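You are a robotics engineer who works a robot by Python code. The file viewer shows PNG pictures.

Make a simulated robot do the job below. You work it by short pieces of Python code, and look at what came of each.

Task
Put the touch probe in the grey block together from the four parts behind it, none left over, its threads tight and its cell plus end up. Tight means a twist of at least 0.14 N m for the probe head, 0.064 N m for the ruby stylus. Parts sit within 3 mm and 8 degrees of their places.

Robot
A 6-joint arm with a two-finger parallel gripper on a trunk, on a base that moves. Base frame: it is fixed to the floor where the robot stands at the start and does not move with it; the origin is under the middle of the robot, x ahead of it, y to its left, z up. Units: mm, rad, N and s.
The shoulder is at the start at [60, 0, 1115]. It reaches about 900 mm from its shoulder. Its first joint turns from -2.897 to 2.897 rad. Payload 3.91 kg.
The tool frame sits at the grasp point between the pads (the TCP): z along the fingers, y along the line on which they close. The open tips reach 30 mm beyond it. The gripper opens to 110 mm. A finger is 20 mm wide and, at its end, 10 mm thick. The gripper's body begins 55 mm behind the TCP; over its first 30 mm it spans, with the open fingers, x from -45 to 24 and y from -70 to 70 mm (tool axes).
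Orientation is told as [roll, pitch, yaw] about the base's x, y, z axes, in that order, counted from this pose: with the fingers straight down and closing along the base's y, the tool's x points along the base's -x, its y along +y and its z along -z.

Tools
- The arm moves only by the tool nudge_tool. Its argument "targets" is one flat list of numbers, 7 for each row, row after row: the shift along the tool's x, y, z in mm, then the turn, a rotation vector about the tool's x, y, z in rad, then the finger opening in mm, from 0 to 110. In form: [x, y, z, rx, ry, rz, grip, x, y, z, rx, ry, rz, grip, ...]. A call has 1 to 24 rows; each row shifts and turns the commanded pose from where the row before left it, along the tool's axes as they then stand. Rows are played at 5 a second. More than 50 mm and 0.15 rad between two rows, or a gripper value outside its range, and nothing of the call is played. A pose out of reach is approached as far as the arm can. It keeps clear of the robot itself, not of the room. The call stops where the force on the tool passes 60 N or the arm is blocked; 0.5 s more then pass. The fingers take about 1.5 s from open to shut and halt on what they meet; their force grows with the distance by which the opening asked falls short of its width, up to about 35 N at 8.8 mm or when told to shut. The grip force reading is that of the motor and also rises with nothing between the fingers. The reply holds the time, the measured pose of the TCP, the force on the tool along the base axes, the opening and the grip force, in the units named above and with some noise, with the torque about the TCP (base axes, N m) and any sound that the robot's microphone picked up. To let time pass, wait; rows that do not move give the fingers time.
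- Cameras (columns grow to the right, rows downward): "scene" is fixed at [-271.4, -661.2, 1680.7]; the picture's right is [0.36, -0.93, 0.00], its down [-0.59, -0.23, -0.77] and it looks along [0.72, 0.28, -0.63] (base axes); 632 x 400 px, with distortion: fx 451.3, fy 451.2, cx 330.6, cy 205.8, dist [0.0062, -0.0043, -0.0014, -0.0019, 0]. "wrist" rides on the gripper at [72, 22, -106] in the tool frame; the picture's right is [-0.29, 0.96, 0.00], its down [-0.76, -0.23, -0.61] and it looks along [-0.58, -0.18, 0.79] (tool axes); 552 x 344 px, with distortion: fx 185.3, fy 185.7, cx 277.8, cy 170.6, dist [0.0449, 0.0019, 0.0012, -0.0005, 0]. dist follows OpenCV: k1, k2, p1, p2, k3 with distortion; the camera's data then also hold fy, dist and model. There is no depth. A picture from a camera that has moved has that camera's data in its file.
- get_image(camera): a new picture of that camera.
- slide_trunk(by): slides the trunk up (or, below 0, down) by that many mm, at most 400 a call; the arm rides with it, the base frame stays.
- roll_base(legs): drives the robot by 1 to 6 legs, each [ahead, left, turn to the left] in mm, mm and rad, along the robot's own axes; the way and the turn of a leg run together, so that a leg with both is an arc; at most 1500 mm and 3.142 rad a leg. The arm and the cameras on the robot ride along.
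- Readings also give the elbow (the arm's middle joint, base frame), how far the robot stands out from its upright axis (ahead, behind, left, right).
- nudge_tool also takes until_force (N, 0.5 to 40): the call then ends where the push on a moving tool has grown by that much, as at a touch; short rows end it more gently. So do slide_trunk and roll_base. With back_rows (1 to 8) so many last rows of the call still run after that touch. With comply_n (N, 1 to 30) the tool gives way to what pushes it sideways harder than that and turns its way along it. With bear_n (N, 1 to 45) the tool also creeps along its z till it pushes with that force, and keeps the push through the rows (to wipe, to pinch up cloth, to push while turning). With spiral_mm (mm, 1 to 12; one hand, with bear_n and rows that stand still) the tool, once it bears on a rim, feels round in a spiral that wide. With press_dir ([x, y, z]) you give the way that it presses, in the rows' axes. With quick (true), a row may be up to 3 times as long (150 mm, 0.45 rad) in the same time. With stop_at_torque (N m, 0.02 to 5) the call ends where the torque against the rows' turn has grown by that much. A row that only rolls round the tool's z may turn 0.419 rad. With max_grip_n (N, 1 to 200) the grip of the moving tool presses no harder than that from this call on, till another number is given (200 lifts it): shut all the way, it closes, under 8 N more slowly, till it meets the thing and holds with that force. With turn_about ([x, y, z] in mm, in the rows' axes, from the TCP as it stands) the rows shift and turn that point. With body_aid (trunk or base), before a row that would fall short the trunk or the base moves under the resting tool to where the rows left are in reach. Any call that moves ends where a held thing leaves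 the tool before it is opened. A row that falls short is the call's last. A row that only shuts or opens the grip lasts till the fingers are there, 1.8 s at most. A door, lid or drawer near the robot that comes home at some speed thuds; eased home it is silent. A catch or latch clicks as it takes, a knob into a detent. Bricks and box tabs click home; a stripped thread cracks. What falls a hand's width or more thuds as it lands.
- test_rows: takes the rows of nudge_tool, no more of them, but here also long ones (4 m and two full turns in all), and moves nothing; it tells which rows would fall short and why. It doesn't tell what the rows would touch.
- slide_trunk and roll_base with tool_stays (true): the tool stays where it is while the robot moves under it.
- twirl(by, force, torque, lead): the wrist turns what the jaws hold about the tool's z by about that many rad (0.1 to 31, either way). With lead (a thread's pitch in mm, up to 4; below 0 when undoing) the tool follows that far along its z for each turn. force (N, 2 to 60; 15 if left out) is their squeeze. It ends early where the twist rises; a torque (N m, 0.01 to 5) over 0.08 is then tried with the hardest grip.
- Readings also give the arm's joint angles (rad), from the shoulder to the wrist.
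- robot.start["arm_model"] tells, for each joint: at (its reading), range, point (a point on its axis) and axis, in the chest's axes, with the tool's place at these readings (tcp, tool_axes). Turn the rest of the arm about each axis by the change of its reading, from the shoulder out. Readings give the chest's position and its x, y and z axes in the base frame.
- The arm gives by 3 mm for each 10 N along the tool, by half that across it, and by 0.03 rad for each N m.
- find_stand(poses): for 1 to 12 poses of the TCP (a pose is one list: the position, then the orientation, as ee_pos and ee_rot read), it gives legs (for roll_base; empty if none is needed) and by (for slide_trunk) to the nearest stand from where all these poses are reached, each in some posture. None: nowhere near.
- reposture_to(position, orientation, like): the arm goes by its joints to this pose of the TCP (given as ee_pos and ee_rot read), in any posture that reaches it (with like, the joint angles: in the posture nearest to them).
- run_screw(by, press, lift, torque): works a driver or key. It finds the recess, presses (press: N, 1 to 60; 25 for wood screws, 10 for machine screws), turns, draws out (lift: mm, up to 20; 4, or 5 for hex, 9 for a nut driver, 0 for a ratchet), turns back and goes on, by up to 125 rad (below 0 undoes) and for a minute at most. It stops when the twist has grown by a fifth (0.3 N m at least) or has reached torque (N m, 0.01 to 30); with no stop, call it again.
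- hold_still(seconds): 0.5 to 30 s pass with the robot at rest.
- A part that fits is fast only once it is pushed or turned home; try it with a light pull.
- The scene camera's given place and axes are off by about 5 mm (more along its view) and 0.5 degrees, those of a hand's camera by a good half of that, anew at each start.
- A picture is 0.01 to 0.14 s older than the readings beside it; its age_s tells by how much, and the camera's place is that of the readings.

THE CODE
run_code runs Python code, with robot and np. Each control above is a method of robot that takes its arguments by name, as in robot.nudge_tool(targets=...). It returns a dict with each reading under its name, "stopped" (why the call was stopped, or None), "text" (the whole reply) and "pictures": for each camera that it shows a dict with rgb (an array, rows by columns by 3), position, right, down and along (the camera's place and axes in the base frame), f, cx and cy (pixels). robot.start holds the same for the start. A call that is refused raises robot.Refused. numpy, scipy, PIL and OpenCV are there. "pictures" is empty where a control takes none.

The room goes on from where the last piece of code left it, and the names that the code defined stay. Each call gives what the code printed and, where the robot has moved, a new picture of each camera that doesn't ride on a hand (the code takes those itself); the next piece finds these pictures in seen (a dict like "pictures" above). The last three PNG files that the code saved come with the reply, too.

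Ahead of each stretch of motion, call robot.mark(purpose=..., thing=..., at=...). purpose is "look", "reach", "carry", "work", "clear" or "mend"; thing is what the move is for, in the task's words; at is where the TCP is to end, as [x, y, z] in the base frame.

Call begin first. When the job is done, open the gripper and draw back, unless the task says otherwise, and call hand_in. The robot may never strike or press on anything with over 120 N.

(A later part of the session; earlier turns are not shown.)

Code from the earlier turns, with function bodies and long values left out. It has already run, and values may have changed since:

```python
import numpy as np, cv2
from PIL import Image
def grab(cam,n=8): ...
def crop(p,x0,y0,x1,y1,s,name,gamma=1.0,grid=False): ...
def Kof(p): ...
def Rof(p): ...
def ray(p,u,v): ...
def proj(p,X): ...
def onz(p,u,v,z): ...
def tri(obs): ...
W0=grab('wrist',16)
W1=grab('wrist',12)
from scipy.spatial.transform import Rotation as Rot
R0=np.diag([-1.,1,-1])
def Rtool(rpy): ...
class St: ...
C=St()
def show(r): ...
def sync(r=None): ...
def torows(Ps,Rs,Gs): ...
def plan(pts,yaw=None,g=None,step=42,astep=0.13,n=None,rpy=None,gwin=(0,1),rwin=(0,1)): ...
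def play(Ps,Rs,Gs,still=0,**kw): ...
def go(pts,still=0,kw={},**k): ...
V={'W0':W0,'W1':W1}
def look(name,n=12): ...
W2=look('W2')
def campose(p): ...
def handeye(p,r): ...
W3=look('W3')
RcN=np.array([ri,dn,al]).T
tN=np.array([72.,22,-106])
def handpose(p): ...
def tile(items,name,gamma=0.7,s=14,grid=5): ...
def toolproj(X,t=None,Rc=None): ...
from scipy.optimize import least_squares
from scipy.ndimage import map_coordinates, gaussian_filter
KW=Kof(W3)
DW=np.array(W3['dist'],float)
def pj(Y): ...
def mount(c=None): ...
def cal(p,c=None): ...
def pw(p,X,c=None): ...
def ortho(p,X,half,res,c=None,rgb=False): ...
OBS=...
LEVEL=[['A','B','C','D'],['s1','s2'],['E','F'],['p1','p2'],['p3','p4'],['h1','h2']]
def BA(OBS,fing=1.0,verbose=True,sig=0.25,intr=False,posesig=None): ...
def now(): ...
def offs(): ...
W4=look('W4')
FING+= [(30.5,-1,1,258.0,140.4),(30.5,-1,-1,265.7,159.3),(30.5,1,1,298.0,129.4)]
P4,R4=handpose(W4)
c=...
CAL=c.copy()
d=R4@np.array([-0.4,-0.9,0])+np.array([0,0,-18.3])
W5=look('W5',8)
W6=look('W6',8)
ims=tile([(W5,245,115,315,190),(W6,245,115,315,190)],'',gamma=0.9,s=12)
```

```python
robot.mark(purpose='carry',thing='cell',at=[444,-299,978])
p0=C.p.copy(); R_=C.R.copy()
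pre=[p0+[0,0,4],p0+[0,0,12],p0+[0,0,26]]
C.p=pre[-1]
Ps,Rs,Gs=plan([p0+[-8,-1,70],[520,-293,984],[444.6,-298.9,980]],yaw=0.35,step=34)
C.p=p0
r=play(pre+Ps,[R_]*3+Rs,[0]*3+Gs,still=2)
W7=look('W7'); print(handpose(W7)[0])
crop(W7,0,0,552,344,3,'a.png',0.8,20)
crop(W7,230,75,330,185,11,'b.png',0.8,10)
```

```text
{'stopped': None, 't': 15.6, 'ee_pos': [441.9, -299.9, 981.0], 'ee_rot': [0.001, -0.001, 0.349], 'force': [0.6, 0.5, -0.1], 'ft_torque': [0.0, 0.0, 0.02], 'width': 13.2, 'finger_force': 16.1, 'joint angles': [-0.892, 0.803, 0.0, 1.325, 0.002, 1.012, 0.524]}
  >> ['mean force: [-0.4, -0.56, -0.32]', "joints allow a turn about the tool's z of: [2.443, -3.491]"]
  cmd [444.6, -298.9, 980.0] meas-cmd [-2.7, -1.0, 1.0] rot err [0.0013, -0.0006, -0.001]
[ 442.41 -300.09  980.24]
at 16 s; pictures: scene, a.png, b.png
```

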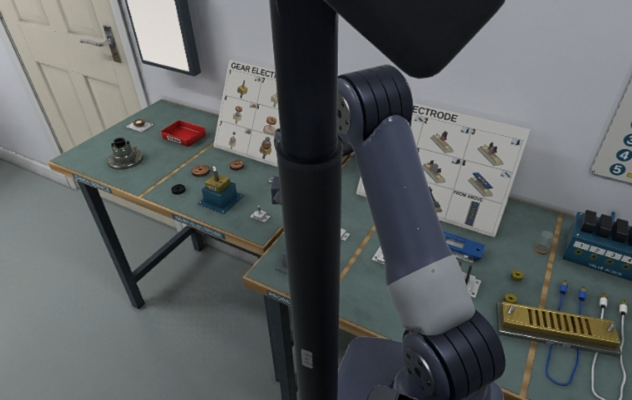

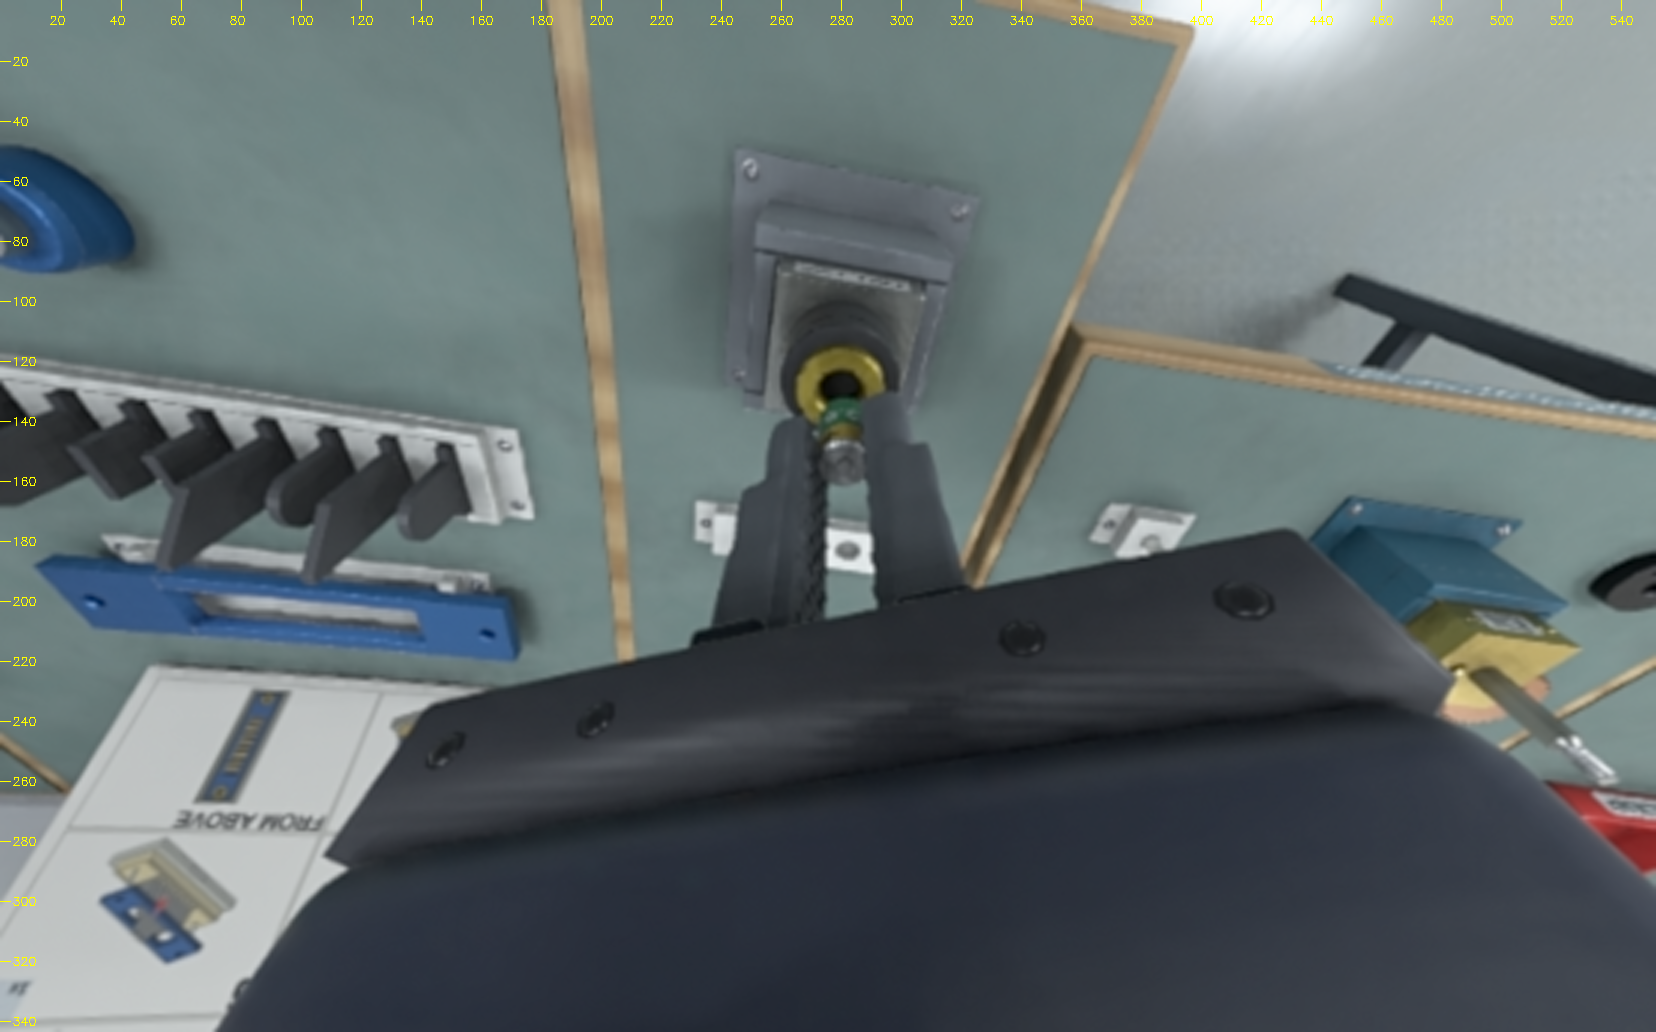

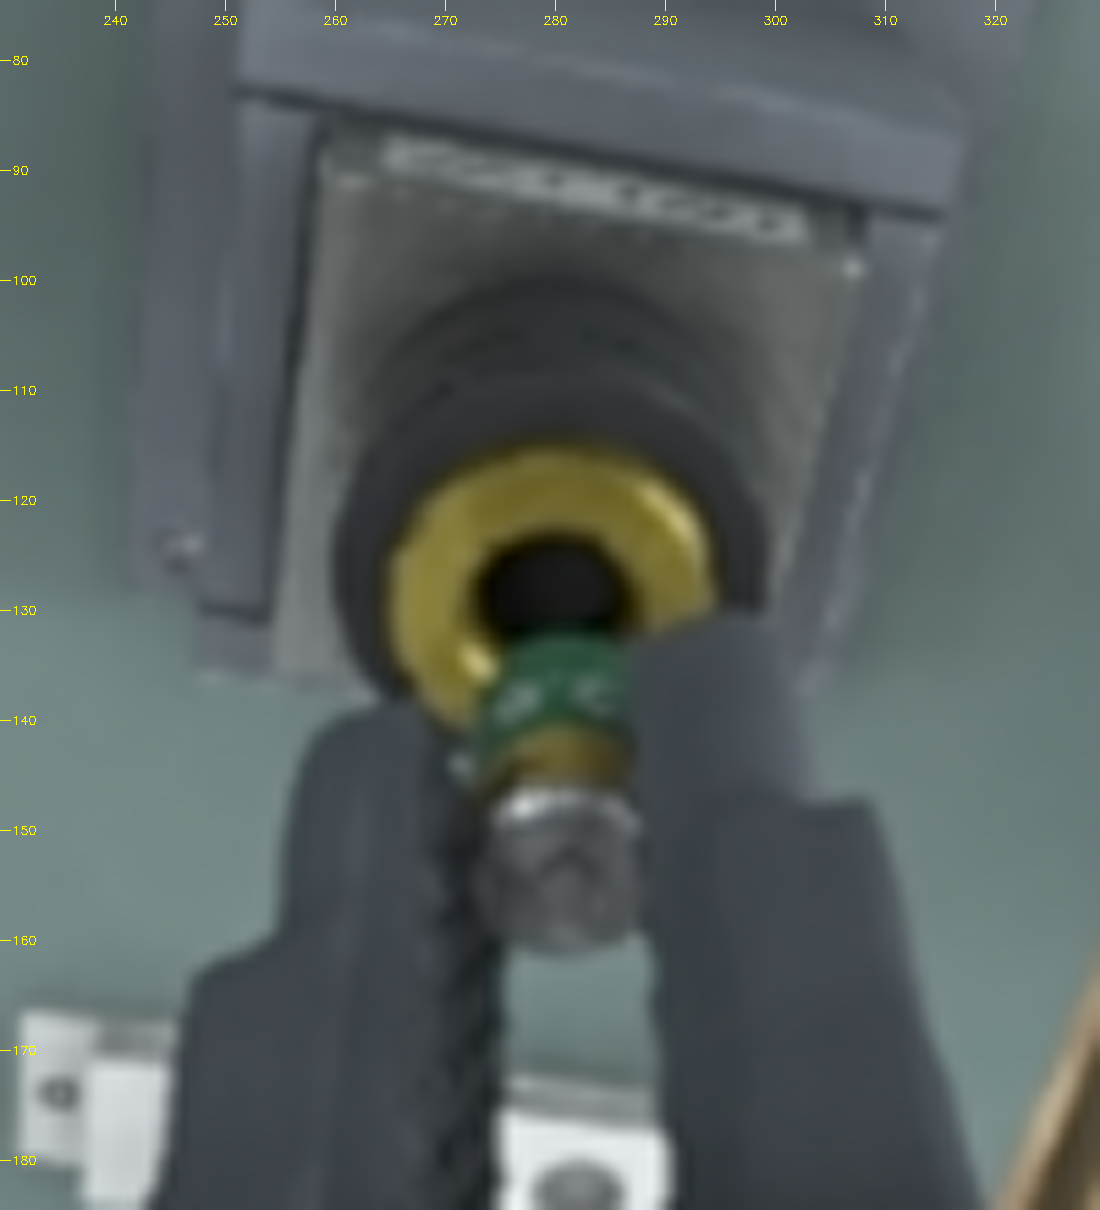

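```python
crop(W7,140,130,250,225,11,'a.png',0.9,5)
crop(W7,235,40,335,135,12,'b.png',0.8,5)
ims=tile([(W7,15,185,55,215),(W7,355,160,395,190)],'',gamma=0.9,s=14)
Image.fromarray(np.hstack(ims)).save('c.png')
```

```text
at 16 s; pictures: a.png, b.png, c.png
```

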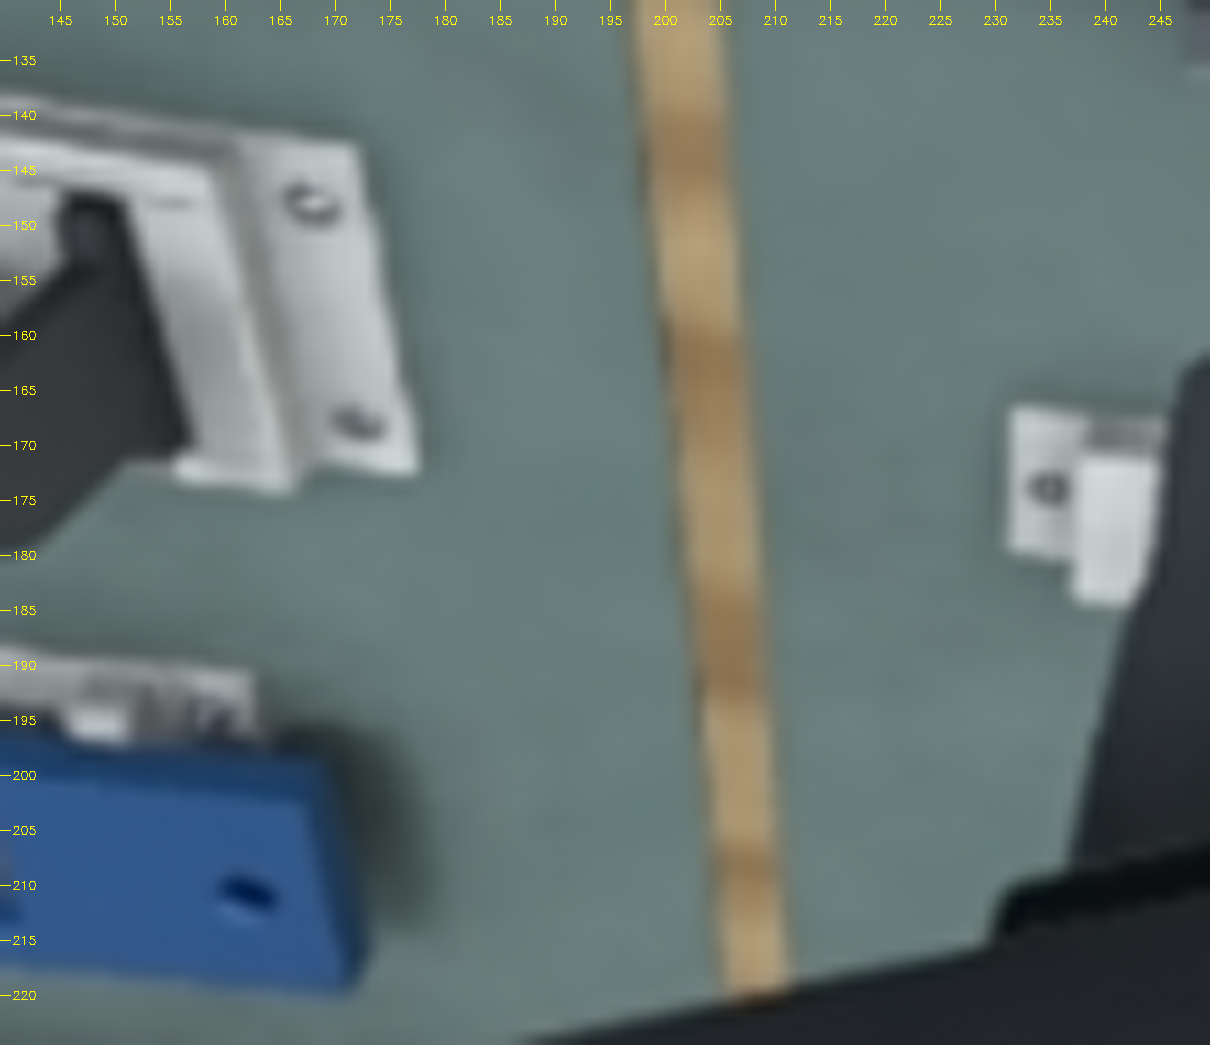

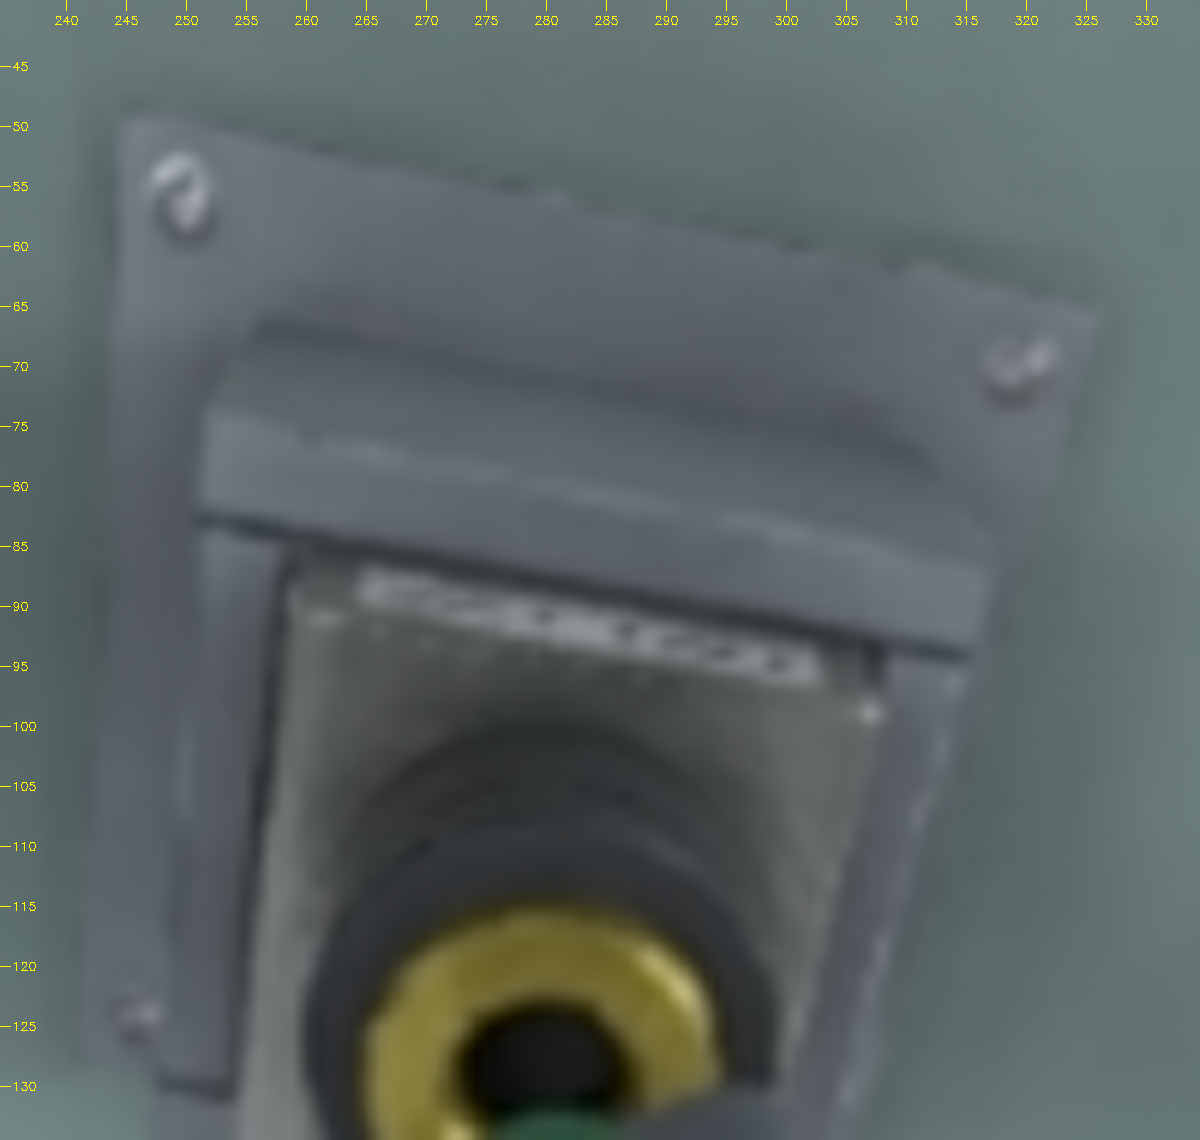

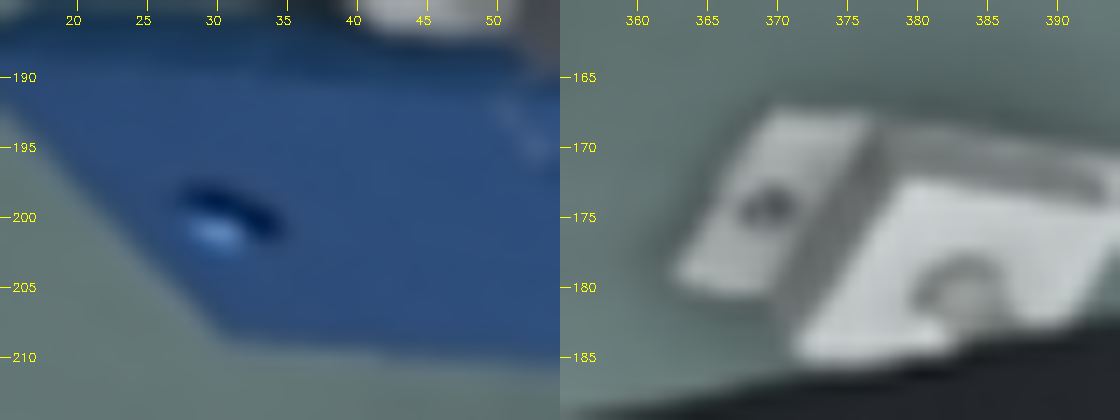

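```python
def chan(p,kind):
    a=p['rgb']
    if kind=='yellow': return (a[...,0]+a[...,1])/2-a[...,2]
    if kind=='blue': return a[...,2]-a[...,0]
    if kind=='red': return a[...,0]-a[...,1]
    if kind=='green': return a[...,1]-a[...,0]
    return a.mean(2)
def fitcircle(p,X,rad,kind='gray',sign=-1,win=2.5,okfun=None,fixr=False,arc=None,it=4,ret=False):
    img=chan(p,kind); X=np.array(X,float); th=np.radians(np.arange(0,360,5.))
    if arc is not None:
        P,R=handpose(p); o=P+R@mount()[0]; a0=np.arctan2(o[1]-X[1],o[0]-X[0])
        th=np.concatenate([a0+np.radians(np.arange(a,b+.1,4.)) for a,b in arc])
    for k in range(it):
        rr=np.arange(rad-win,rad+win+1e-6,0.1); pts=[]
        for t in th:
            e=np.array([np.cos(t),np.sin(t),0]); uv=pw(p,X+rr[:,None]*e)
            if okfun is not None and not all(okfun(*q) for q in uv[::10]): continue
            pr=map_coordinates(img,[uv[:,1],uv[:,0]],order=3,mode='nearest'); g=sign*np.gradient(gaussian_filter(pr,2,mode='nearest')); i=np.argmax(g)
            if 1<i<len(rr)-2: pts.append((X+rr[i]*e)[:2])
        pts=np.array(pts)
        s=least_squares(lambda x:np.r_[np.linalg.norm(pts-x[:2],axis=1)-x[2],(x[2]-rad)*(100 if fixr else 0)],[X[0],X[1],rad],loss='soft_l1',f_scale=0.2)
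        X[:2]=s.x[:2]; rad=s.x[2]; win=max(1.3,win*0.75)
    print('circle',X,'r %.2f'%rad,'n',len(pts),'rms %.2f'%np.sqrt(np.mean(s.fun**2)),'uv',pw(p,X)[0])
    return X,rad,tuple(pw(p,X)[0])
def ok7(u,v): return v<129 or (u<270 and v<137)
b2=fitcircle(W2,onz(cal(W2),301.8,53.7,916),15,'yellow',-1); b2i=fitcircle(W2,b2[0],8,'yellow',1)
b7=fitcircle(W7,onz(cal(W7),279.8,129,916),15,'yellow',-1,okfun=ok7); b7i=fitcircle(W7,b7[0],8,'yellow',1,okfun=ok7)
b1=fitcircle(W1,onz(cal(W1),378.3,31,916),15,'yellow',-1,win=4); b1i=fitcircle(W1,b1[0],8,'yellow',1,win=4)
b0=fitcircle(W0,onz(cal(W0),79.2,161.6,916),15,'yellow',-1,win=5); b0i=fitcircle(W0,b0[0],8,'yellow',1,win=5)
```

```text
circle [ 443.82 -299.3   916.  ] r 14.15 n 72 rms 0.12 uv [301.91  54.46]
circle [ 443.29 -299.46  916.  ] r 7.38 n 72 rms 0.11 uv [301.69  53.78]
circle [ 444.59 -300.5   916.  ] r 14.36 n 42 rms 0.18 uv [279.87 129.59]
circle [ 444.54 -300.43  916.  ] r 6.84 n 34 rms 0.09 uv [279.95 129.54]
circle [ 443.87 -298.44  916.  ] r 14.25 n 72 rms 0.28 uv [378.36  31.33]
circle [ 443.59 -298.96  916.  ] r 6.77 n 72 rms 0.32 uv [378.02  31.26]
circle [ 445.39 -298.33  916.  ] r 14.97 n 72 rms 0.91 uv [ 79.48 161.72]
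circle [ 445.01 -298.06  916.  ] r 3.96 n 72 rms 1.03 uv [ 79.43 161.57]
at 16 s; pictures: none, as the robot has not moved
```

```python
OBS['body']={'W0':(79.4,161.7),'W1':(378.3,31.3),'W2':(301.85,54.3),'W7':(279.9,129.6)}
for n,uv in {'s1':(234.8,173.9),'E':(231.1,166.3),'F':(230.9,179.7),'A':(237.5,170.8),'D':(236.9,184.3),'ribs':(172.1,168),'h1':(162.0,211.1),'h2':(30.7,200.4),'ps':(369.2,174.4),'p1':(369.6,167.2),'p2':(362.2,180),'p3':(370.8,185.2),'p4':(378.7,172)}.items(): OBS[n]['W7']=uv
OBS['bs1']={'W7':(249.7,56),'W1':(337,8.4),'W0':(81.5,131)}
OBS['bs2']={'W7':(245.7,124.2),'W2':(263.8,82.5),'W4':(391,71.3)}
del OBS['bc']
P7,R7=handpose(W7)
c,X=BA(OBS,fing=1,posesig=(0.6,0.0012))
print(X['body'],X['A'],X['cell'])
```

```text
t [ 0.82 -1.91  2.4 ] +- [0.53 0.3  1.25] rot mrad [ 3.45  3.22 -1.81] +- [1.58 2.04 1.58] finger [ 9.6   1.   29.79] [0.11 0.23 1.01] intr 2.2195077829938248e-06 [0. 0.] cost 536.8736086433373
  rms px 5.450912506334718
{'W0': array([-0.45, -0.07,  0.03, -0.85,  0.1 , -1.12]), 'W1': array([ 0.34, -0.29,  0.03, -0.7 , -0.25,  0.2 ]), 'W2': array([ 0.67,  0.36, -0.55,  1.27, -0.22, -0.52]), 'W3': array([ 0.22, -0.43,  0.47, -0.2 ,  0.06,  1.21]), 'W4': array([-0.33, -0.21,  0.  , -0.24, -0.2 ,  0.65]), 'W7': array([-0.35,  1.61, -0.03,  1.45,  0.85, -2.52])}
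   ('p1', 'W2') [-0.05  0.6 ]
   ('bs2', 'W7') [50.68  9.87]
   ('bs2', 'W2') [54.2   0.01]
   ('bs2', 'W4') [-0.11 -9.79]
   ('fing', 109.9, 1, -1) [-0.08 -0.6 ]
[ 444.23 -298.85  916.02] [ 562.74 -363.41  831.19] [ 586.98 -285.4   844.86]
at 16 s; pictures: none, as the robot has not moved
```

```python
del OBS['bs2']['W4']
POSE={}
def BA(OBS,fing=1.0,verbose=True,sig=0.25,posesig=(0.7,0.0013),quiet=False):
    names=list(OBS); X0=np.array([tri([(cal(V[v]),*uv) for v,uv in OBS[n].items()])[0] for n in names])
    views=sorted({v for n in OBS for v in OBS[n]}); HP={v:handpose0(V[v]) for v in views}; nv=len(views)
    vi=np.array([views.index(v) for n in names for v in OBS[n]]); ni=np.array([i for i,n in enumerate(names) for v in OBS[n]]); UV=np.array([uv for n in names for uv in OBS[n].values()])
    lab=[(n,v) for n in names for v in OBS[n]]+[('fing',)+f[:3] for f in FING]
    Ph=np.array([HP[v][0] for v in views]); Rh=np.array([HP[v][1] for v in views]); F=np.array(FING)
    def res(x,split=False):
        c=x[:6]; t,Rc=mount(c); hw,dy,zt=x[6:9]; dP=x[9:9+6*nv].reshape(-1,6); X=x[9+6*nv:].reshape(-1,3)
        P=Ph+dP[:,:3]; R=Rot.from_rotvec(dP[:,3:]).as_matrix()@Rh
        e=(pj((np.einsum('ni,nij->nj',X[ni]-P[vi],R[vi])-t)@Rc)-UV)/sig
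        ef=(pj((np.c_[F[:,2]*hw,F[:,1]*(F[:,0]/2+dy),np.full(len(F),zt)]-t)@Rc)-F[:,3:5])/0.3*fing
        if split: return np.vstack([e,ef]),P,R
        Z=dict(zip(names,X[:,2])); lv=[(Z[a]-np.mean([Z[b] for b in g]))/0.15 for g in LEVEL for a in g]
        return np.r_[e.ravel(),ef.ravel(),c[:3]/3,c[3:]/0.005,(hw-10)/1,dy/2,(zt-30)/0.5,lv,(dP[:,:3]/posesig[0]).ravel(),(dP[:,3:]/posesig[1]).ravel()]
    s=least_squares(res,np.r_[CAL,10,1,30,np.zeros(6*nv),X0.ravel()],loss='soft_l1',x_scale='jac')
    cov=np.linalg.inv(s.jac.T@s.jac); sd=np.sqrt(np.diag(cov))
    print('t',s.x[:3],'+-',sd[:3],'rot mrad',s.x[3:6]*1e3,'+-',sd[3:6]*1e3,'finger',s.x[6:9],'cost %.1f'%s.cost)
    o,P,R=res(s.x,True); print('  rms px',np.sqrt(np.mean(np.square(o)))*sig)
    for i,v in enumerate(views):
        V[v]['hp']=(P[i],R[i])
        if not quiet: print('  ',v,P[i],s.x[9+6*i:15+6*i]*[1,1,1,1e3,1e3,1e3])
    if verbose:
        for a,b in zip(o,lab):
            if np.linalg.norm(a)*sig>0.6: print('  ',b,a*sig)
    return s.x[:6],dict(zip(names,s.x[9+6*nv:].reshape(-1,3)))
def handpose0(p):
    o,Rc=campose(p); R=Rc@RcN.T; return o-R@tN,R
def handpose(p): return p['hp'] if 'hp' in p else handpose0(p)
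c,X=BA(OBS); CAL=c.copy()
P7,R7=handpose(W7); print('body',X['body'],'in tool',R7.T@(X['body']-P7),'tilt',Rot.from_matrix(R7@R0).as_euler('xyz')*1e3)
def toolray(u,v):
    t,Rc=mount(); q=cv2.undistortPointsIter(np.array([[[u,v]]],float),KW,DW,None,None,(3,100,1e-9))[0,0]; return t,Rc@np.array([q[0],q[1],1])
def toolonz(u,v,z):
    t,d=toolray(u,v); return t+d*(z-t[2])/d[2]
for z in (17,18,19,20): print('cell top',toolonz(280.9,153.9,z))
for z in (39,40,41,42,43,44): print('cell bottom near edge',toolonz(280.3,132.0,z))
```

```text
t [ 0.76 -1.95  2.6 ] +- [0.54 0.32 0.93] rot mrad [ 3.28  3.41 -1.91] +- [1.69 2.21 1.65] finger [ 9.6   0.99 29.95] cost 40.7
  rms px 0.1649582688537472
   W0 [ 399.41  224.99 1202.69] [-0.57 -0.08  0.06 -0.95  0.1  -0.95]
   W1 [ 458.06 -472.98 1202.32] [ 0.44 -0.39 -0.01 -0.76 -0.28  0.49]
   W2 [ 497.28 -325.73 1011.33] [ 0.68  0.3  -0.66  1.38 -0.41 -0.25]
   W3 [ 589.98 -280.61  895.74] [ 0.24 -0.38  0.4  -0.42  0.06  1.29]
   W4 [ 585.37 -285.39  881.63] [-0.3  -0.14  0.13 -0.24  0.03 -0.17]
   W7 [ 441.99 -298.68  980.2 ] [-0.42  1.41 -0.04  1.55  0.9  -1.88]
   ('fing', 109.9, 1, -1) [-0.07 -0.6 ]
body [ 444.26 -298.96  915.7 ] in tool [-2.   -1.23 64.49] tilt [  2.88  -0.58 351.33]
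cell top [-0.06 -0.09 17.  ]
cell top [-0.67 -0.26 18.  ]
cell top [-1.27 -0.43 19.  ]
cell top [-1.88 -0.59 20.  ]
cell bottom near edge [ 7.29  1.75 39.  ]
cell bottom near edge [ 6.83  1.62 40.  ]
cell bottom near edge [ 6.37  1.49 41.  ]
cell bottom near edge [ 5.91  1.36 42.  ]
cell bottom near edge [ 5.46  1.23 43.  ]
cell bottom near edge [ 5.    1.11 44.  ]
at 16 s; pictures: none, as the robot has not moved
```

```python
robot.mark(purpose='carry',thing='cell',at=[444,-299,948])
d=R7@np.array([-1.5,-1.2,20])
r=go([C.p+d],step=9,still=2)
W8=look('W8'); print(handpose(W8)[0])
crop(W8,235,90,325,180,13,'b.png',0.8,5)
```

```text
{'stopped': None, 't': 16.9, 'ee_pos': [445.7, -301.2, 960.4], 'ee_rot': [0.001, -0.001, 0.349], 'force': [0.0, 0.8, -0.2], 'ft_torque': [0.01, 0.01, -0.02], 'width': 13.2, 'finger_force': 16.6, 'joint angles': [-0.885, 0.841, 0.0, 1.326, 0.002, 0.972, 0.517]}
  >> ['mean force: [0.41, -0.21, -0.15]', "joints allow a turn about the tool's z of: [2.443, -3.491]"]
  cmd [446.41, -299.45, 960.0] meas-cmd [-0.71, -1.75, 0.4] rot err [0.0013, -0.0006, -0.001]
[ 445.95 -300.2   961.09]
at 17 s; pictures: scene, b.png
```

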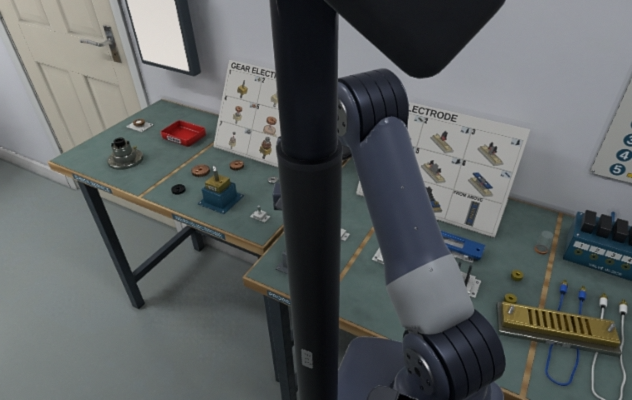

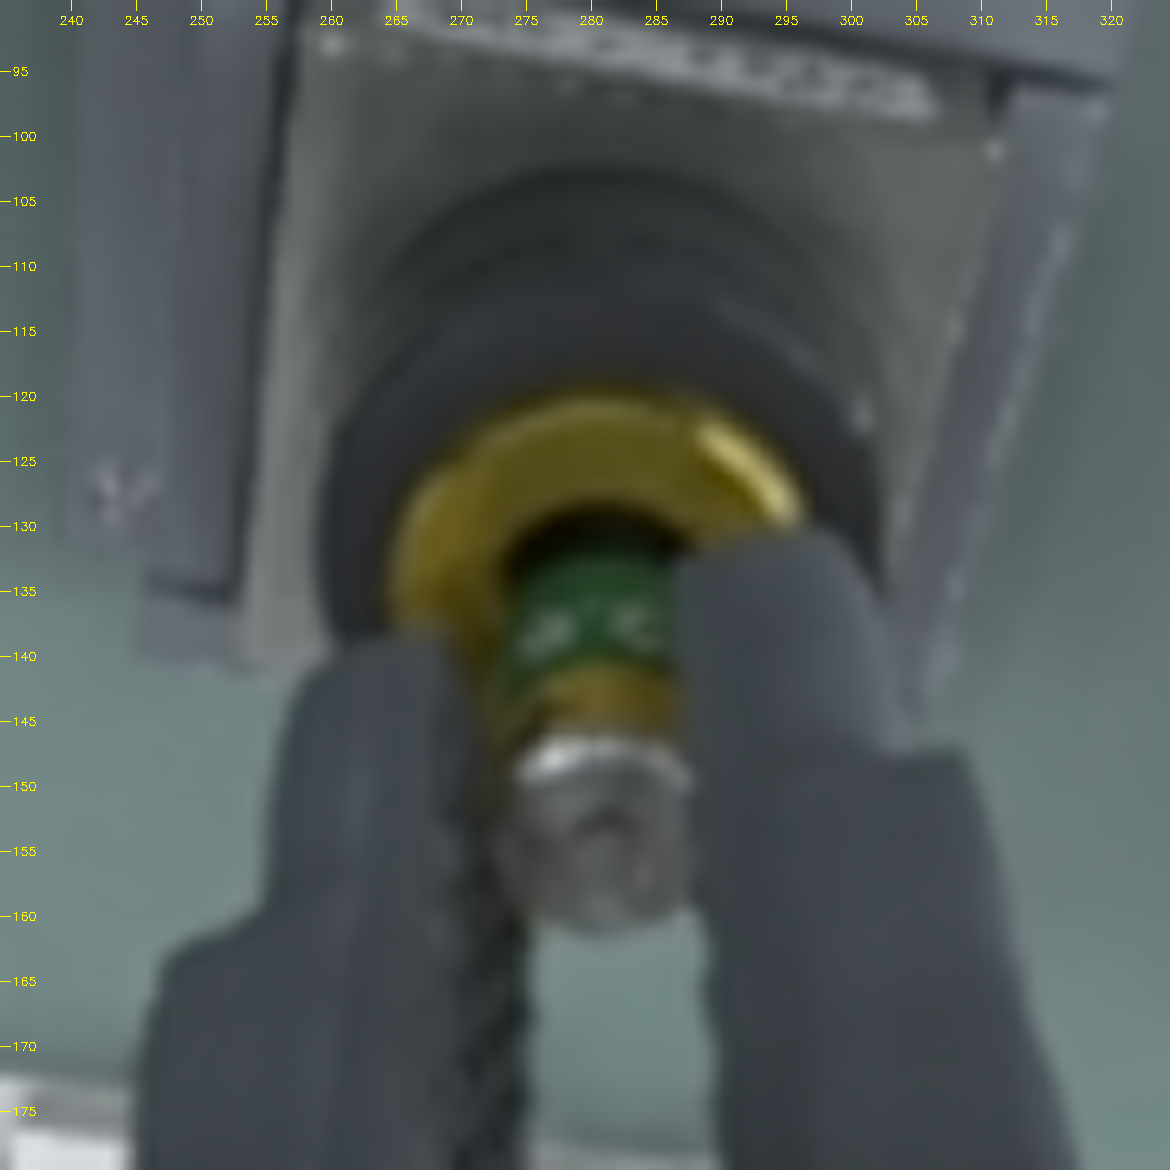

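```python
def ok8(u,v): return (v<129.5) or (u<270 and v<136)
b8=fitcircle(W8,onz(cal(W8),280.5,135.5,916),14.3,'yellow',-1,okfun=ok8,fixr=True)
b8i=fitcircle(W8,b8[0],7.0,'yellow',1,okfun=lambda u,v: v<131 or (u<276 and v<137),fixr=True,win=1.5)
for z in (43.5,44.5,45.5): print(toolonz(*b8[2],z),toolonz(*b8i[2],z))
```

```text
circle [ 444.33 -299.89  916.  ] r 14.30 n 32 rms 0.12 uv [281.11 135.16]
circle [ 444.83 -300.09  916.  ] r 7.00 n 26 rms 0.14 uv [280.85 135.66]
[ 2.18  1.01 43.5 ] [ 1.78  0.65 43.5 ]
[ 1.7   0.88 44.5 ] [ 1.3   0.52 44.5 ]
[ 1.22  0.75 45.5 ] [ 0.82  0.39 45.5 ]
at 17 s; pictures: none, as the robot has not moved
```

```python
def gripmask(u,v,w):
    # True where the hand may hide the scene
    if v>236-(u-140)*0.21-6 and 100<u<490: return True
    if v>235 and u>40: return True
    a=toolproj([[10,-w/2-16,30],[10,w/2+16,30]]); 
    top=a[0,1]+(u-a[0,0])*(a[1,1]-a[0,1])/(a[1,0]-a[0,0])-5
    return v>top and a[0,0]-4-(v-top)*0.55<u<a[1,0]+6+(v-top)*0.9
def track(new,X,refs,w=30,half=6,minncc=0.88,skip=('cell','body','head'),verbose=False):
    p=V[new]; n_ok=0; g=p['rgb'].mean(2); o=np.arange(-half,half+1.); du,dv=np.meshgrid(o,o); wt=np.exp(-(du**2+dv**2)/(2*(half*0.7)**2)).ravel()
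    cp=cal(p); Rm=Rof(cp)
    for n in X:
        if n in skip: continue
        rs=[v for v in refs if v in OBS[n] and v!=new]
        if not rs: continue
        P,R=handpose(p); t,Rc=mount()
        if (((X[n]-P)@R-t)@Rc)[2]<30: continue
        uv=pw(p,X[n])[0]
        if not(half+3<uv[0]<548-half and half+3<uv[1]<340-half) or gripmask(*uv,w): continue
        oc=cp['position']; ref=min(rs,key=lambda v:np.linalg.norm(cal(V[v])['position']-oc)); q=V[ref]
        px=np.c_[uv[0]+du.ravel(),uv[1]+dv.ravel()]
        nq=cv2.undistortPoints(px[:,None,:],KW,DW)[:,0]; d=np.c_[nq,np.ones(len(nq))]@Rm; G=oc+d*((X[n][2]-oc[2])/d[:,2])[:,None]
        ur=pw(q,G)+(np.array(OBS[n][ref])-pw(q,X[n])[0])
        T=map_coordinates(q['rgb'].mean(2),[ur[:,1],ur[:,0]],order=3,mode='nearest'); T=T-np.average(T,weights=wt); T/=np.sqrt(np.sum(wt*T*T))
        x0,y0=max(0,int(uv[0])-20),max(0,int(uv[1])-20); sub=g[y0:y0+41,x0:x0+41]
        def f(s,order=3):
            A=map_coordinates(sub,[px[:,1]+s[1]-y0,px[:,0]+s[0]-x0],order=order,mode='nearest'); A=A-np.average(A,weights=wt); A/=np.sqrt(np.sum(wt*A*A))+1e-9
            return (A-T)*np.sqrt(wt)
        s0=min([(a,b) for a in range(-3,4) for b in range(-3,4)],key=lambda s:np.sum(f(s,1)**2))
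        s=least_squares(f,np.array(s0,float)+0.01,diff_step=None); ncc=1-s.cost
        if verbose: print(n,ref,s.x,'%.2f'%ncc)
        if ncc>minncc and np.abs(s.x).max()<4: OBS[n][new]=tuple(uv+s.x); n_ok+=1
    print(new,'tracked',n_ok)
# more features on the block, first seen in W7
for n,(uv,z) in {'bs3':((319.2,69.8),822),'k1':((307.1,98.9),888),'k2':((258.9,85.0),875),'k3':((253.5,131.0),875),'k4':((251.2,82.6),875),'k5':((315.8,94.2),875),'rs2':((168,148.1),824),'rc1':((171.9,142.7),822),'rc2':((177.6,172.7),822),'tc':((397,9.5),818)}.items():
    X[n]=onz(cal(W7),*uv,z); OBS[n]={'W7':uv}
track('W8',X,['W7'],13,verbose=True)
```

```text
p1 W7 [-0.52  0.09] 0.98
p4 W7 [-0.69 -0.85] 0.93
h1 W7 [-0.54  0.91] 0.99
h2 W7 [-1.62  1.4 ] 0.98
ribs W7 [-1.05  0.78] 0.94
bs1 W7 [-1.29  0.44] 0.89
bs2 W7 [-1.2   1.58] 0.54
bs3 W7 [-0.41 -0.21] 0.62
k1 W7 [-1.22  0.5 ] 0.90
k2 W7 [-0.86  0.55] 0.97
k4 W7 [-0.86  0.49] 0.96
k5 W7 [-0.95  0.59] 0.95
rs2 W7 [-0.85  0.51] 0.96
rc1 W7 [-1.    0.72] 0.98
rc2 W7 [-0.87  0.81] 0.98
W8 tracked 13
at 17 s; pictures: none, as the robot has not moved
```

```python
OBS['k4']['W2']=(263.7,17.6);OBS['k5']['W2']=(334.4,14.3);OBS['k1']['W2']=(326.8,17.4)
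for n in ['k2','k3','bs3','tc']: 
    del OBS[n]; del X[n]
Xs={n:X[n] for n in ['rs2','rc1','rc2']}
track('W2',Xs,['W7'],70,verbose=True); track('W1',Xs,['W7'],110,verbose=True,half=4)
OBS['body']['W8']=(281.05,135.3)
c,X=BA(OBS); CAL=c.copy()
for n in ['W7','W8']:
    P,R=handpose(V[n]); print(n,'body',X['body'],'in tool',R.T@(X['body']-P),'tilt',Rot.from_matrix(R@R0).as_euler('xyz')*1e3)
```

```text
rs2 W7 [0.04 0.39] 0.90
rc1 W7 [0.13 0.39] 0.98
rc2 W7 [-0.02  0.24] 0.98
W2 tracked 3
rs2 W7 [-0.25  0.25] 0.74
rc1 W7 [-0.09 -0.01] 0.98
rc2 W7 [-0.12  0.13] 0.98
W1 tracked 2
t [ 0.77 -2.    2.57] +- [0.55 0.33 0.93] rot mrad [ 2.97  3.44 -2.08] +- [1.77 2.26 1.68] finger [ 9.6   0.99 29.95] cost 50.9
  rms px 0.1653745255963133
   W0 [ 399.37  224.93 1202.75] [-0.61 -0.15  0.12 -1.46  0.1  -0.88]
   W1 [ 458.22 -473.13 1202.29] [ 0.59 -0.54 -0.03 -1.07 -0.51  0.93]
   W2 [ 497.32 -325.84 1011.44] [ 0.72  0.19 -0.55  0.93 -0.43 -0.07]
   W3 [ 590.03 -280.72  895.83] [ 0.29 -0.49  0.48 -1.1   0.03  1.36]
   W4 [ 585.41 -285.51  881.72] [-0.26 -0.26  0.23 -0.3   0.03 -0.11]
   W7 [ 442.07 -298.84  980.31] [-0.34  1.25  0.07  0.96  0.77 -1.31]
   W8 [ 445.73 -299.66  960.72] [-0.22  0.54 -0.37  2.67  0.36 -0.87]
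   ('p4', 'W8') [0.06 0.69]
   ('fing', 109.9, 1, -1) [-0.08 -0.6 ]
W7 body [ 444.28 -299.18  915.74] in tool [-1.92 -1.23 64.57] tilt [  2.28  -0.51 351.9 ]
W8 body [ 444.28 -299.18  915.74] in tool [ 1.22  0.79 44.98] tilt [  3.55  -0.7  351.56]
at 17 s; pictures: none, as the robot has not moved
```

```python
P8,R8=handpose(W8)
p0=C.p.copy(); l=R8@np.array([1.6,0.75,0]); dz=np.array([0,0,-1.])
Ps=[p0+l*0.7+dz*0.5,p0+l+dz*1.2,p0+l+dz*2.2,p0+l+dz*3.5,p0+l+dz*5,p0+l+dz*7,p0+l+dz*9.5,p0+l+dz*12,p0+l+dz*13.3]
r=play(Ps,[C.R]*len(Ps),[0]*len(Ps),still=0,until_force=4)
W9=look('W9'); print(handpose(W9)[0])
crop(W9,235,95,325,185,13,'b.png',0.8,5)
```

```text
{'stopped': None, 't': 19.0, 'ee_pos': [443.1, -300.0, 947.3], 'ee_rot': [0.001, -0.001, 0.353], 'force': [-0.3, 0.1, -0.7], 'ft_torque': [0.0, 0.02, 0.0], 'width': 13.2, 'finger_force': 16.7, 'joint angles': [-0.888, 0.859, 0.0, 1.339, 0.002, 0.942, 0.52]}
  >> ["joints allow a turn about the tool's z of: [2.443, -3.491]"]
  cmd [444.65, -299.3, 946.7] meas-cmd [-1.55, -0.7, 0.6] rot err [0.0013, -0.0006, 0.003]
[ 443.12 -300.65  948.54]
at 19 s; pictures: scene, b.png
```

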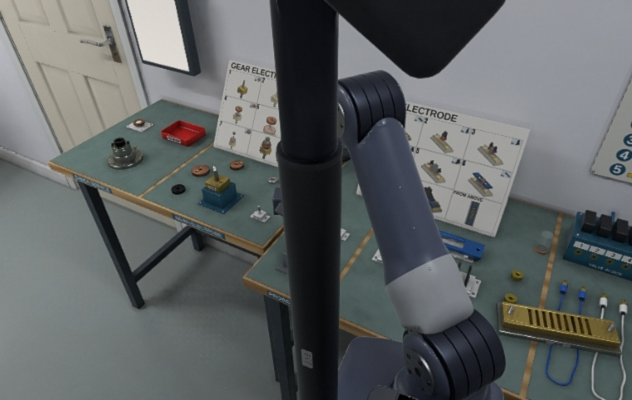

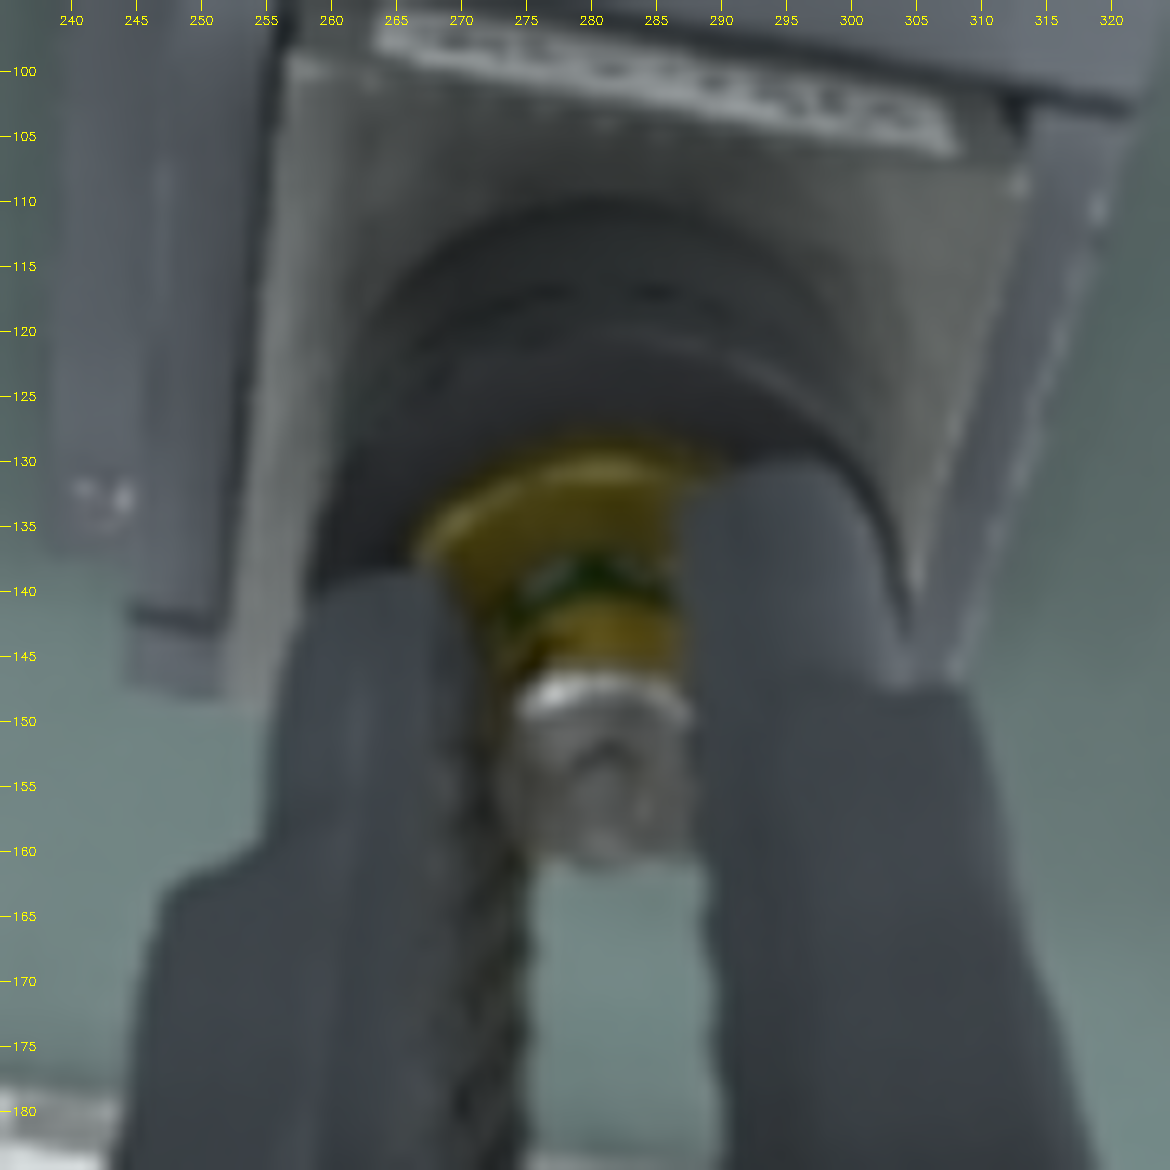

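```python
robot.mark(purpose='clear',thing='cell',at=[444,-299,968])
p0=C.p.copy()
Ps=[p0,p0,p0+[0,0,4],p0+[0,0,13],p0+[0,0,21]]
r=play(Ps,[C.R]*5,[19,24,30,36,42],still=0)
W10=look('W10'); print(handpose(W10)[0])
crop(W10,235,90,325,180,13,'b.png',0.8,5)
```

```text
{'stopped': None, 't': 20.9, 'ee_pos': [443.6, -298.2, 969.3], 'ee_rot': [-0.002, 0.003, 0.351], 'force': [0.2, 0.2, -0.6], 'ft_torque': [-0.02, 0.01, 0.01], 'width': 42.3, 'finger_force': 0.1, 'joint angles': [-0.892, 0.826, 0.0, 1.321, 0.0, 0.997, 0.524]}
  >> ["joints allow a turn about the tool's z of: [2.443, -3.491]"]
  cmd [444.65, -299.3, 967.7] meas-cmd [-1.05, 1.1, 1.6] rot err [-0.0029, 0.0021, 0.001]
[ 442.23 -298.37  969.82]
at 21 s; pictures: scene, b.png
```

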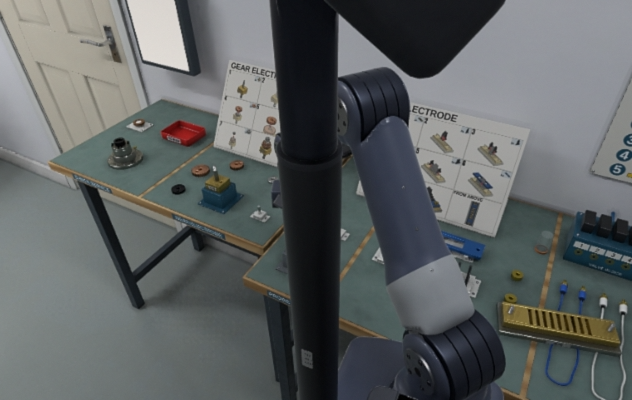

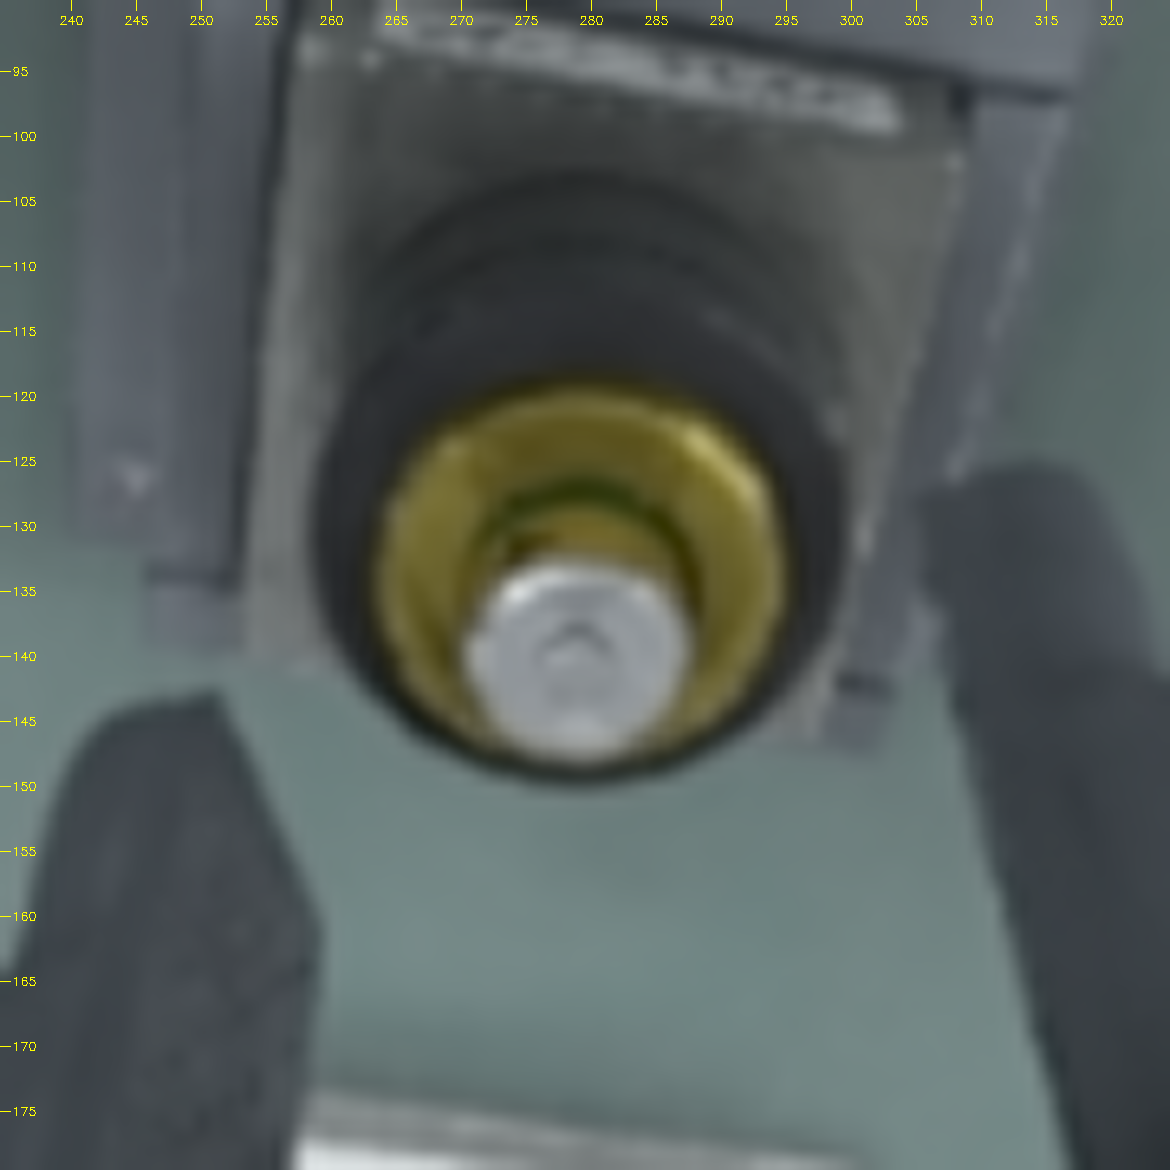

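```python
track('W9',X,['W8','W7'],13); track('W10',X,['W8','W7'],42)
b10=fitcircle(W10,onz(cal(W10),279.2,134,915.7),14.3,'yellow',-1,okfun=lambda u,v: v<143)
OBS['body']['W10']=b10[2]
c,X=BA(OBS,quiet=True); CAL=c.copy()
for n in ['W9','W10']:
    P,R=handpose(V[n]); print(n,P,'body',X['body'],'in tool',R.T@(X['body']-P))
for z in (925,926,927,928,929,930): print(onz(cal(W10),278.9,140.5,z))
def overlay(p,circs,box,s,name,gamma=0.8,pts=()):
    x0,y0,x1,y1=box; a=np.ascontiguousarray(crop(p,x0,y0,x1,y1,s,'tmp_.jpg',gamma,10)); th=np.radians(np.arange(0,360,6))
    for (Xc,rad) in circs:
        uv=pw(p,np.array(Xc)+rad*np.c_[np.cos(th),np.sin(th),0*th])
        for u,v in uv: cv2.circle(a,(int((u-x0+.5)*s),int((v-y0+.5)*s)),1,(255,0,0),-1)
    if name: Image.fromarray(a).save(name)
    return a
H=X['head']; print('head',H)
a=overlay(W2,[(H,13),(H-[0,0,10],20),([H[0],H[1],819],20)],(15,40,100,100),14,'a.png')
```

```text
W9 tracked 8
W10 tracked 10
circle [ 444.18 -299.76  915.7 ] r 14.49 n 51 rms 0.21 uv [279.14 134.26]
t [ 0.76 -2.07  2.54] +- [0.55 0.34 0.94] rot mrad [ 2.63  3.59 -2.35] +- [1.87 2.33 1.73] finger [ 9.6   0.99 29.95] cost 56.0
  rms px 0.16069575812545445
   ('p4', 'W8') [0.06 0.72]
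   ('fing', 109.9, 1, -1) [-0.09 -0.6 ]
W9 [ 443.02 -299.92  948.25] body [ 444.23 -299.45  915.86] in tool [-1.28  0.   32.39]
W10 [ 442.53 -298.24  969.42] body [ 444.23 -299.45  915.86] in tool [-1.34 -1.64 53.56]
[ 445.8  -299.72  925.  ]
[ 445.27 -299.75  926.  ]
[ 444.74 -299.78  927.  ]
[ 444.21 -299.81  928.  ]
[ 443.68 -299.84  929.  ]
[ 443.16 -299.88  930.  ]
head [ 433.21 -607.26  855.1 ]
at 21 s; pictures: a.png
```

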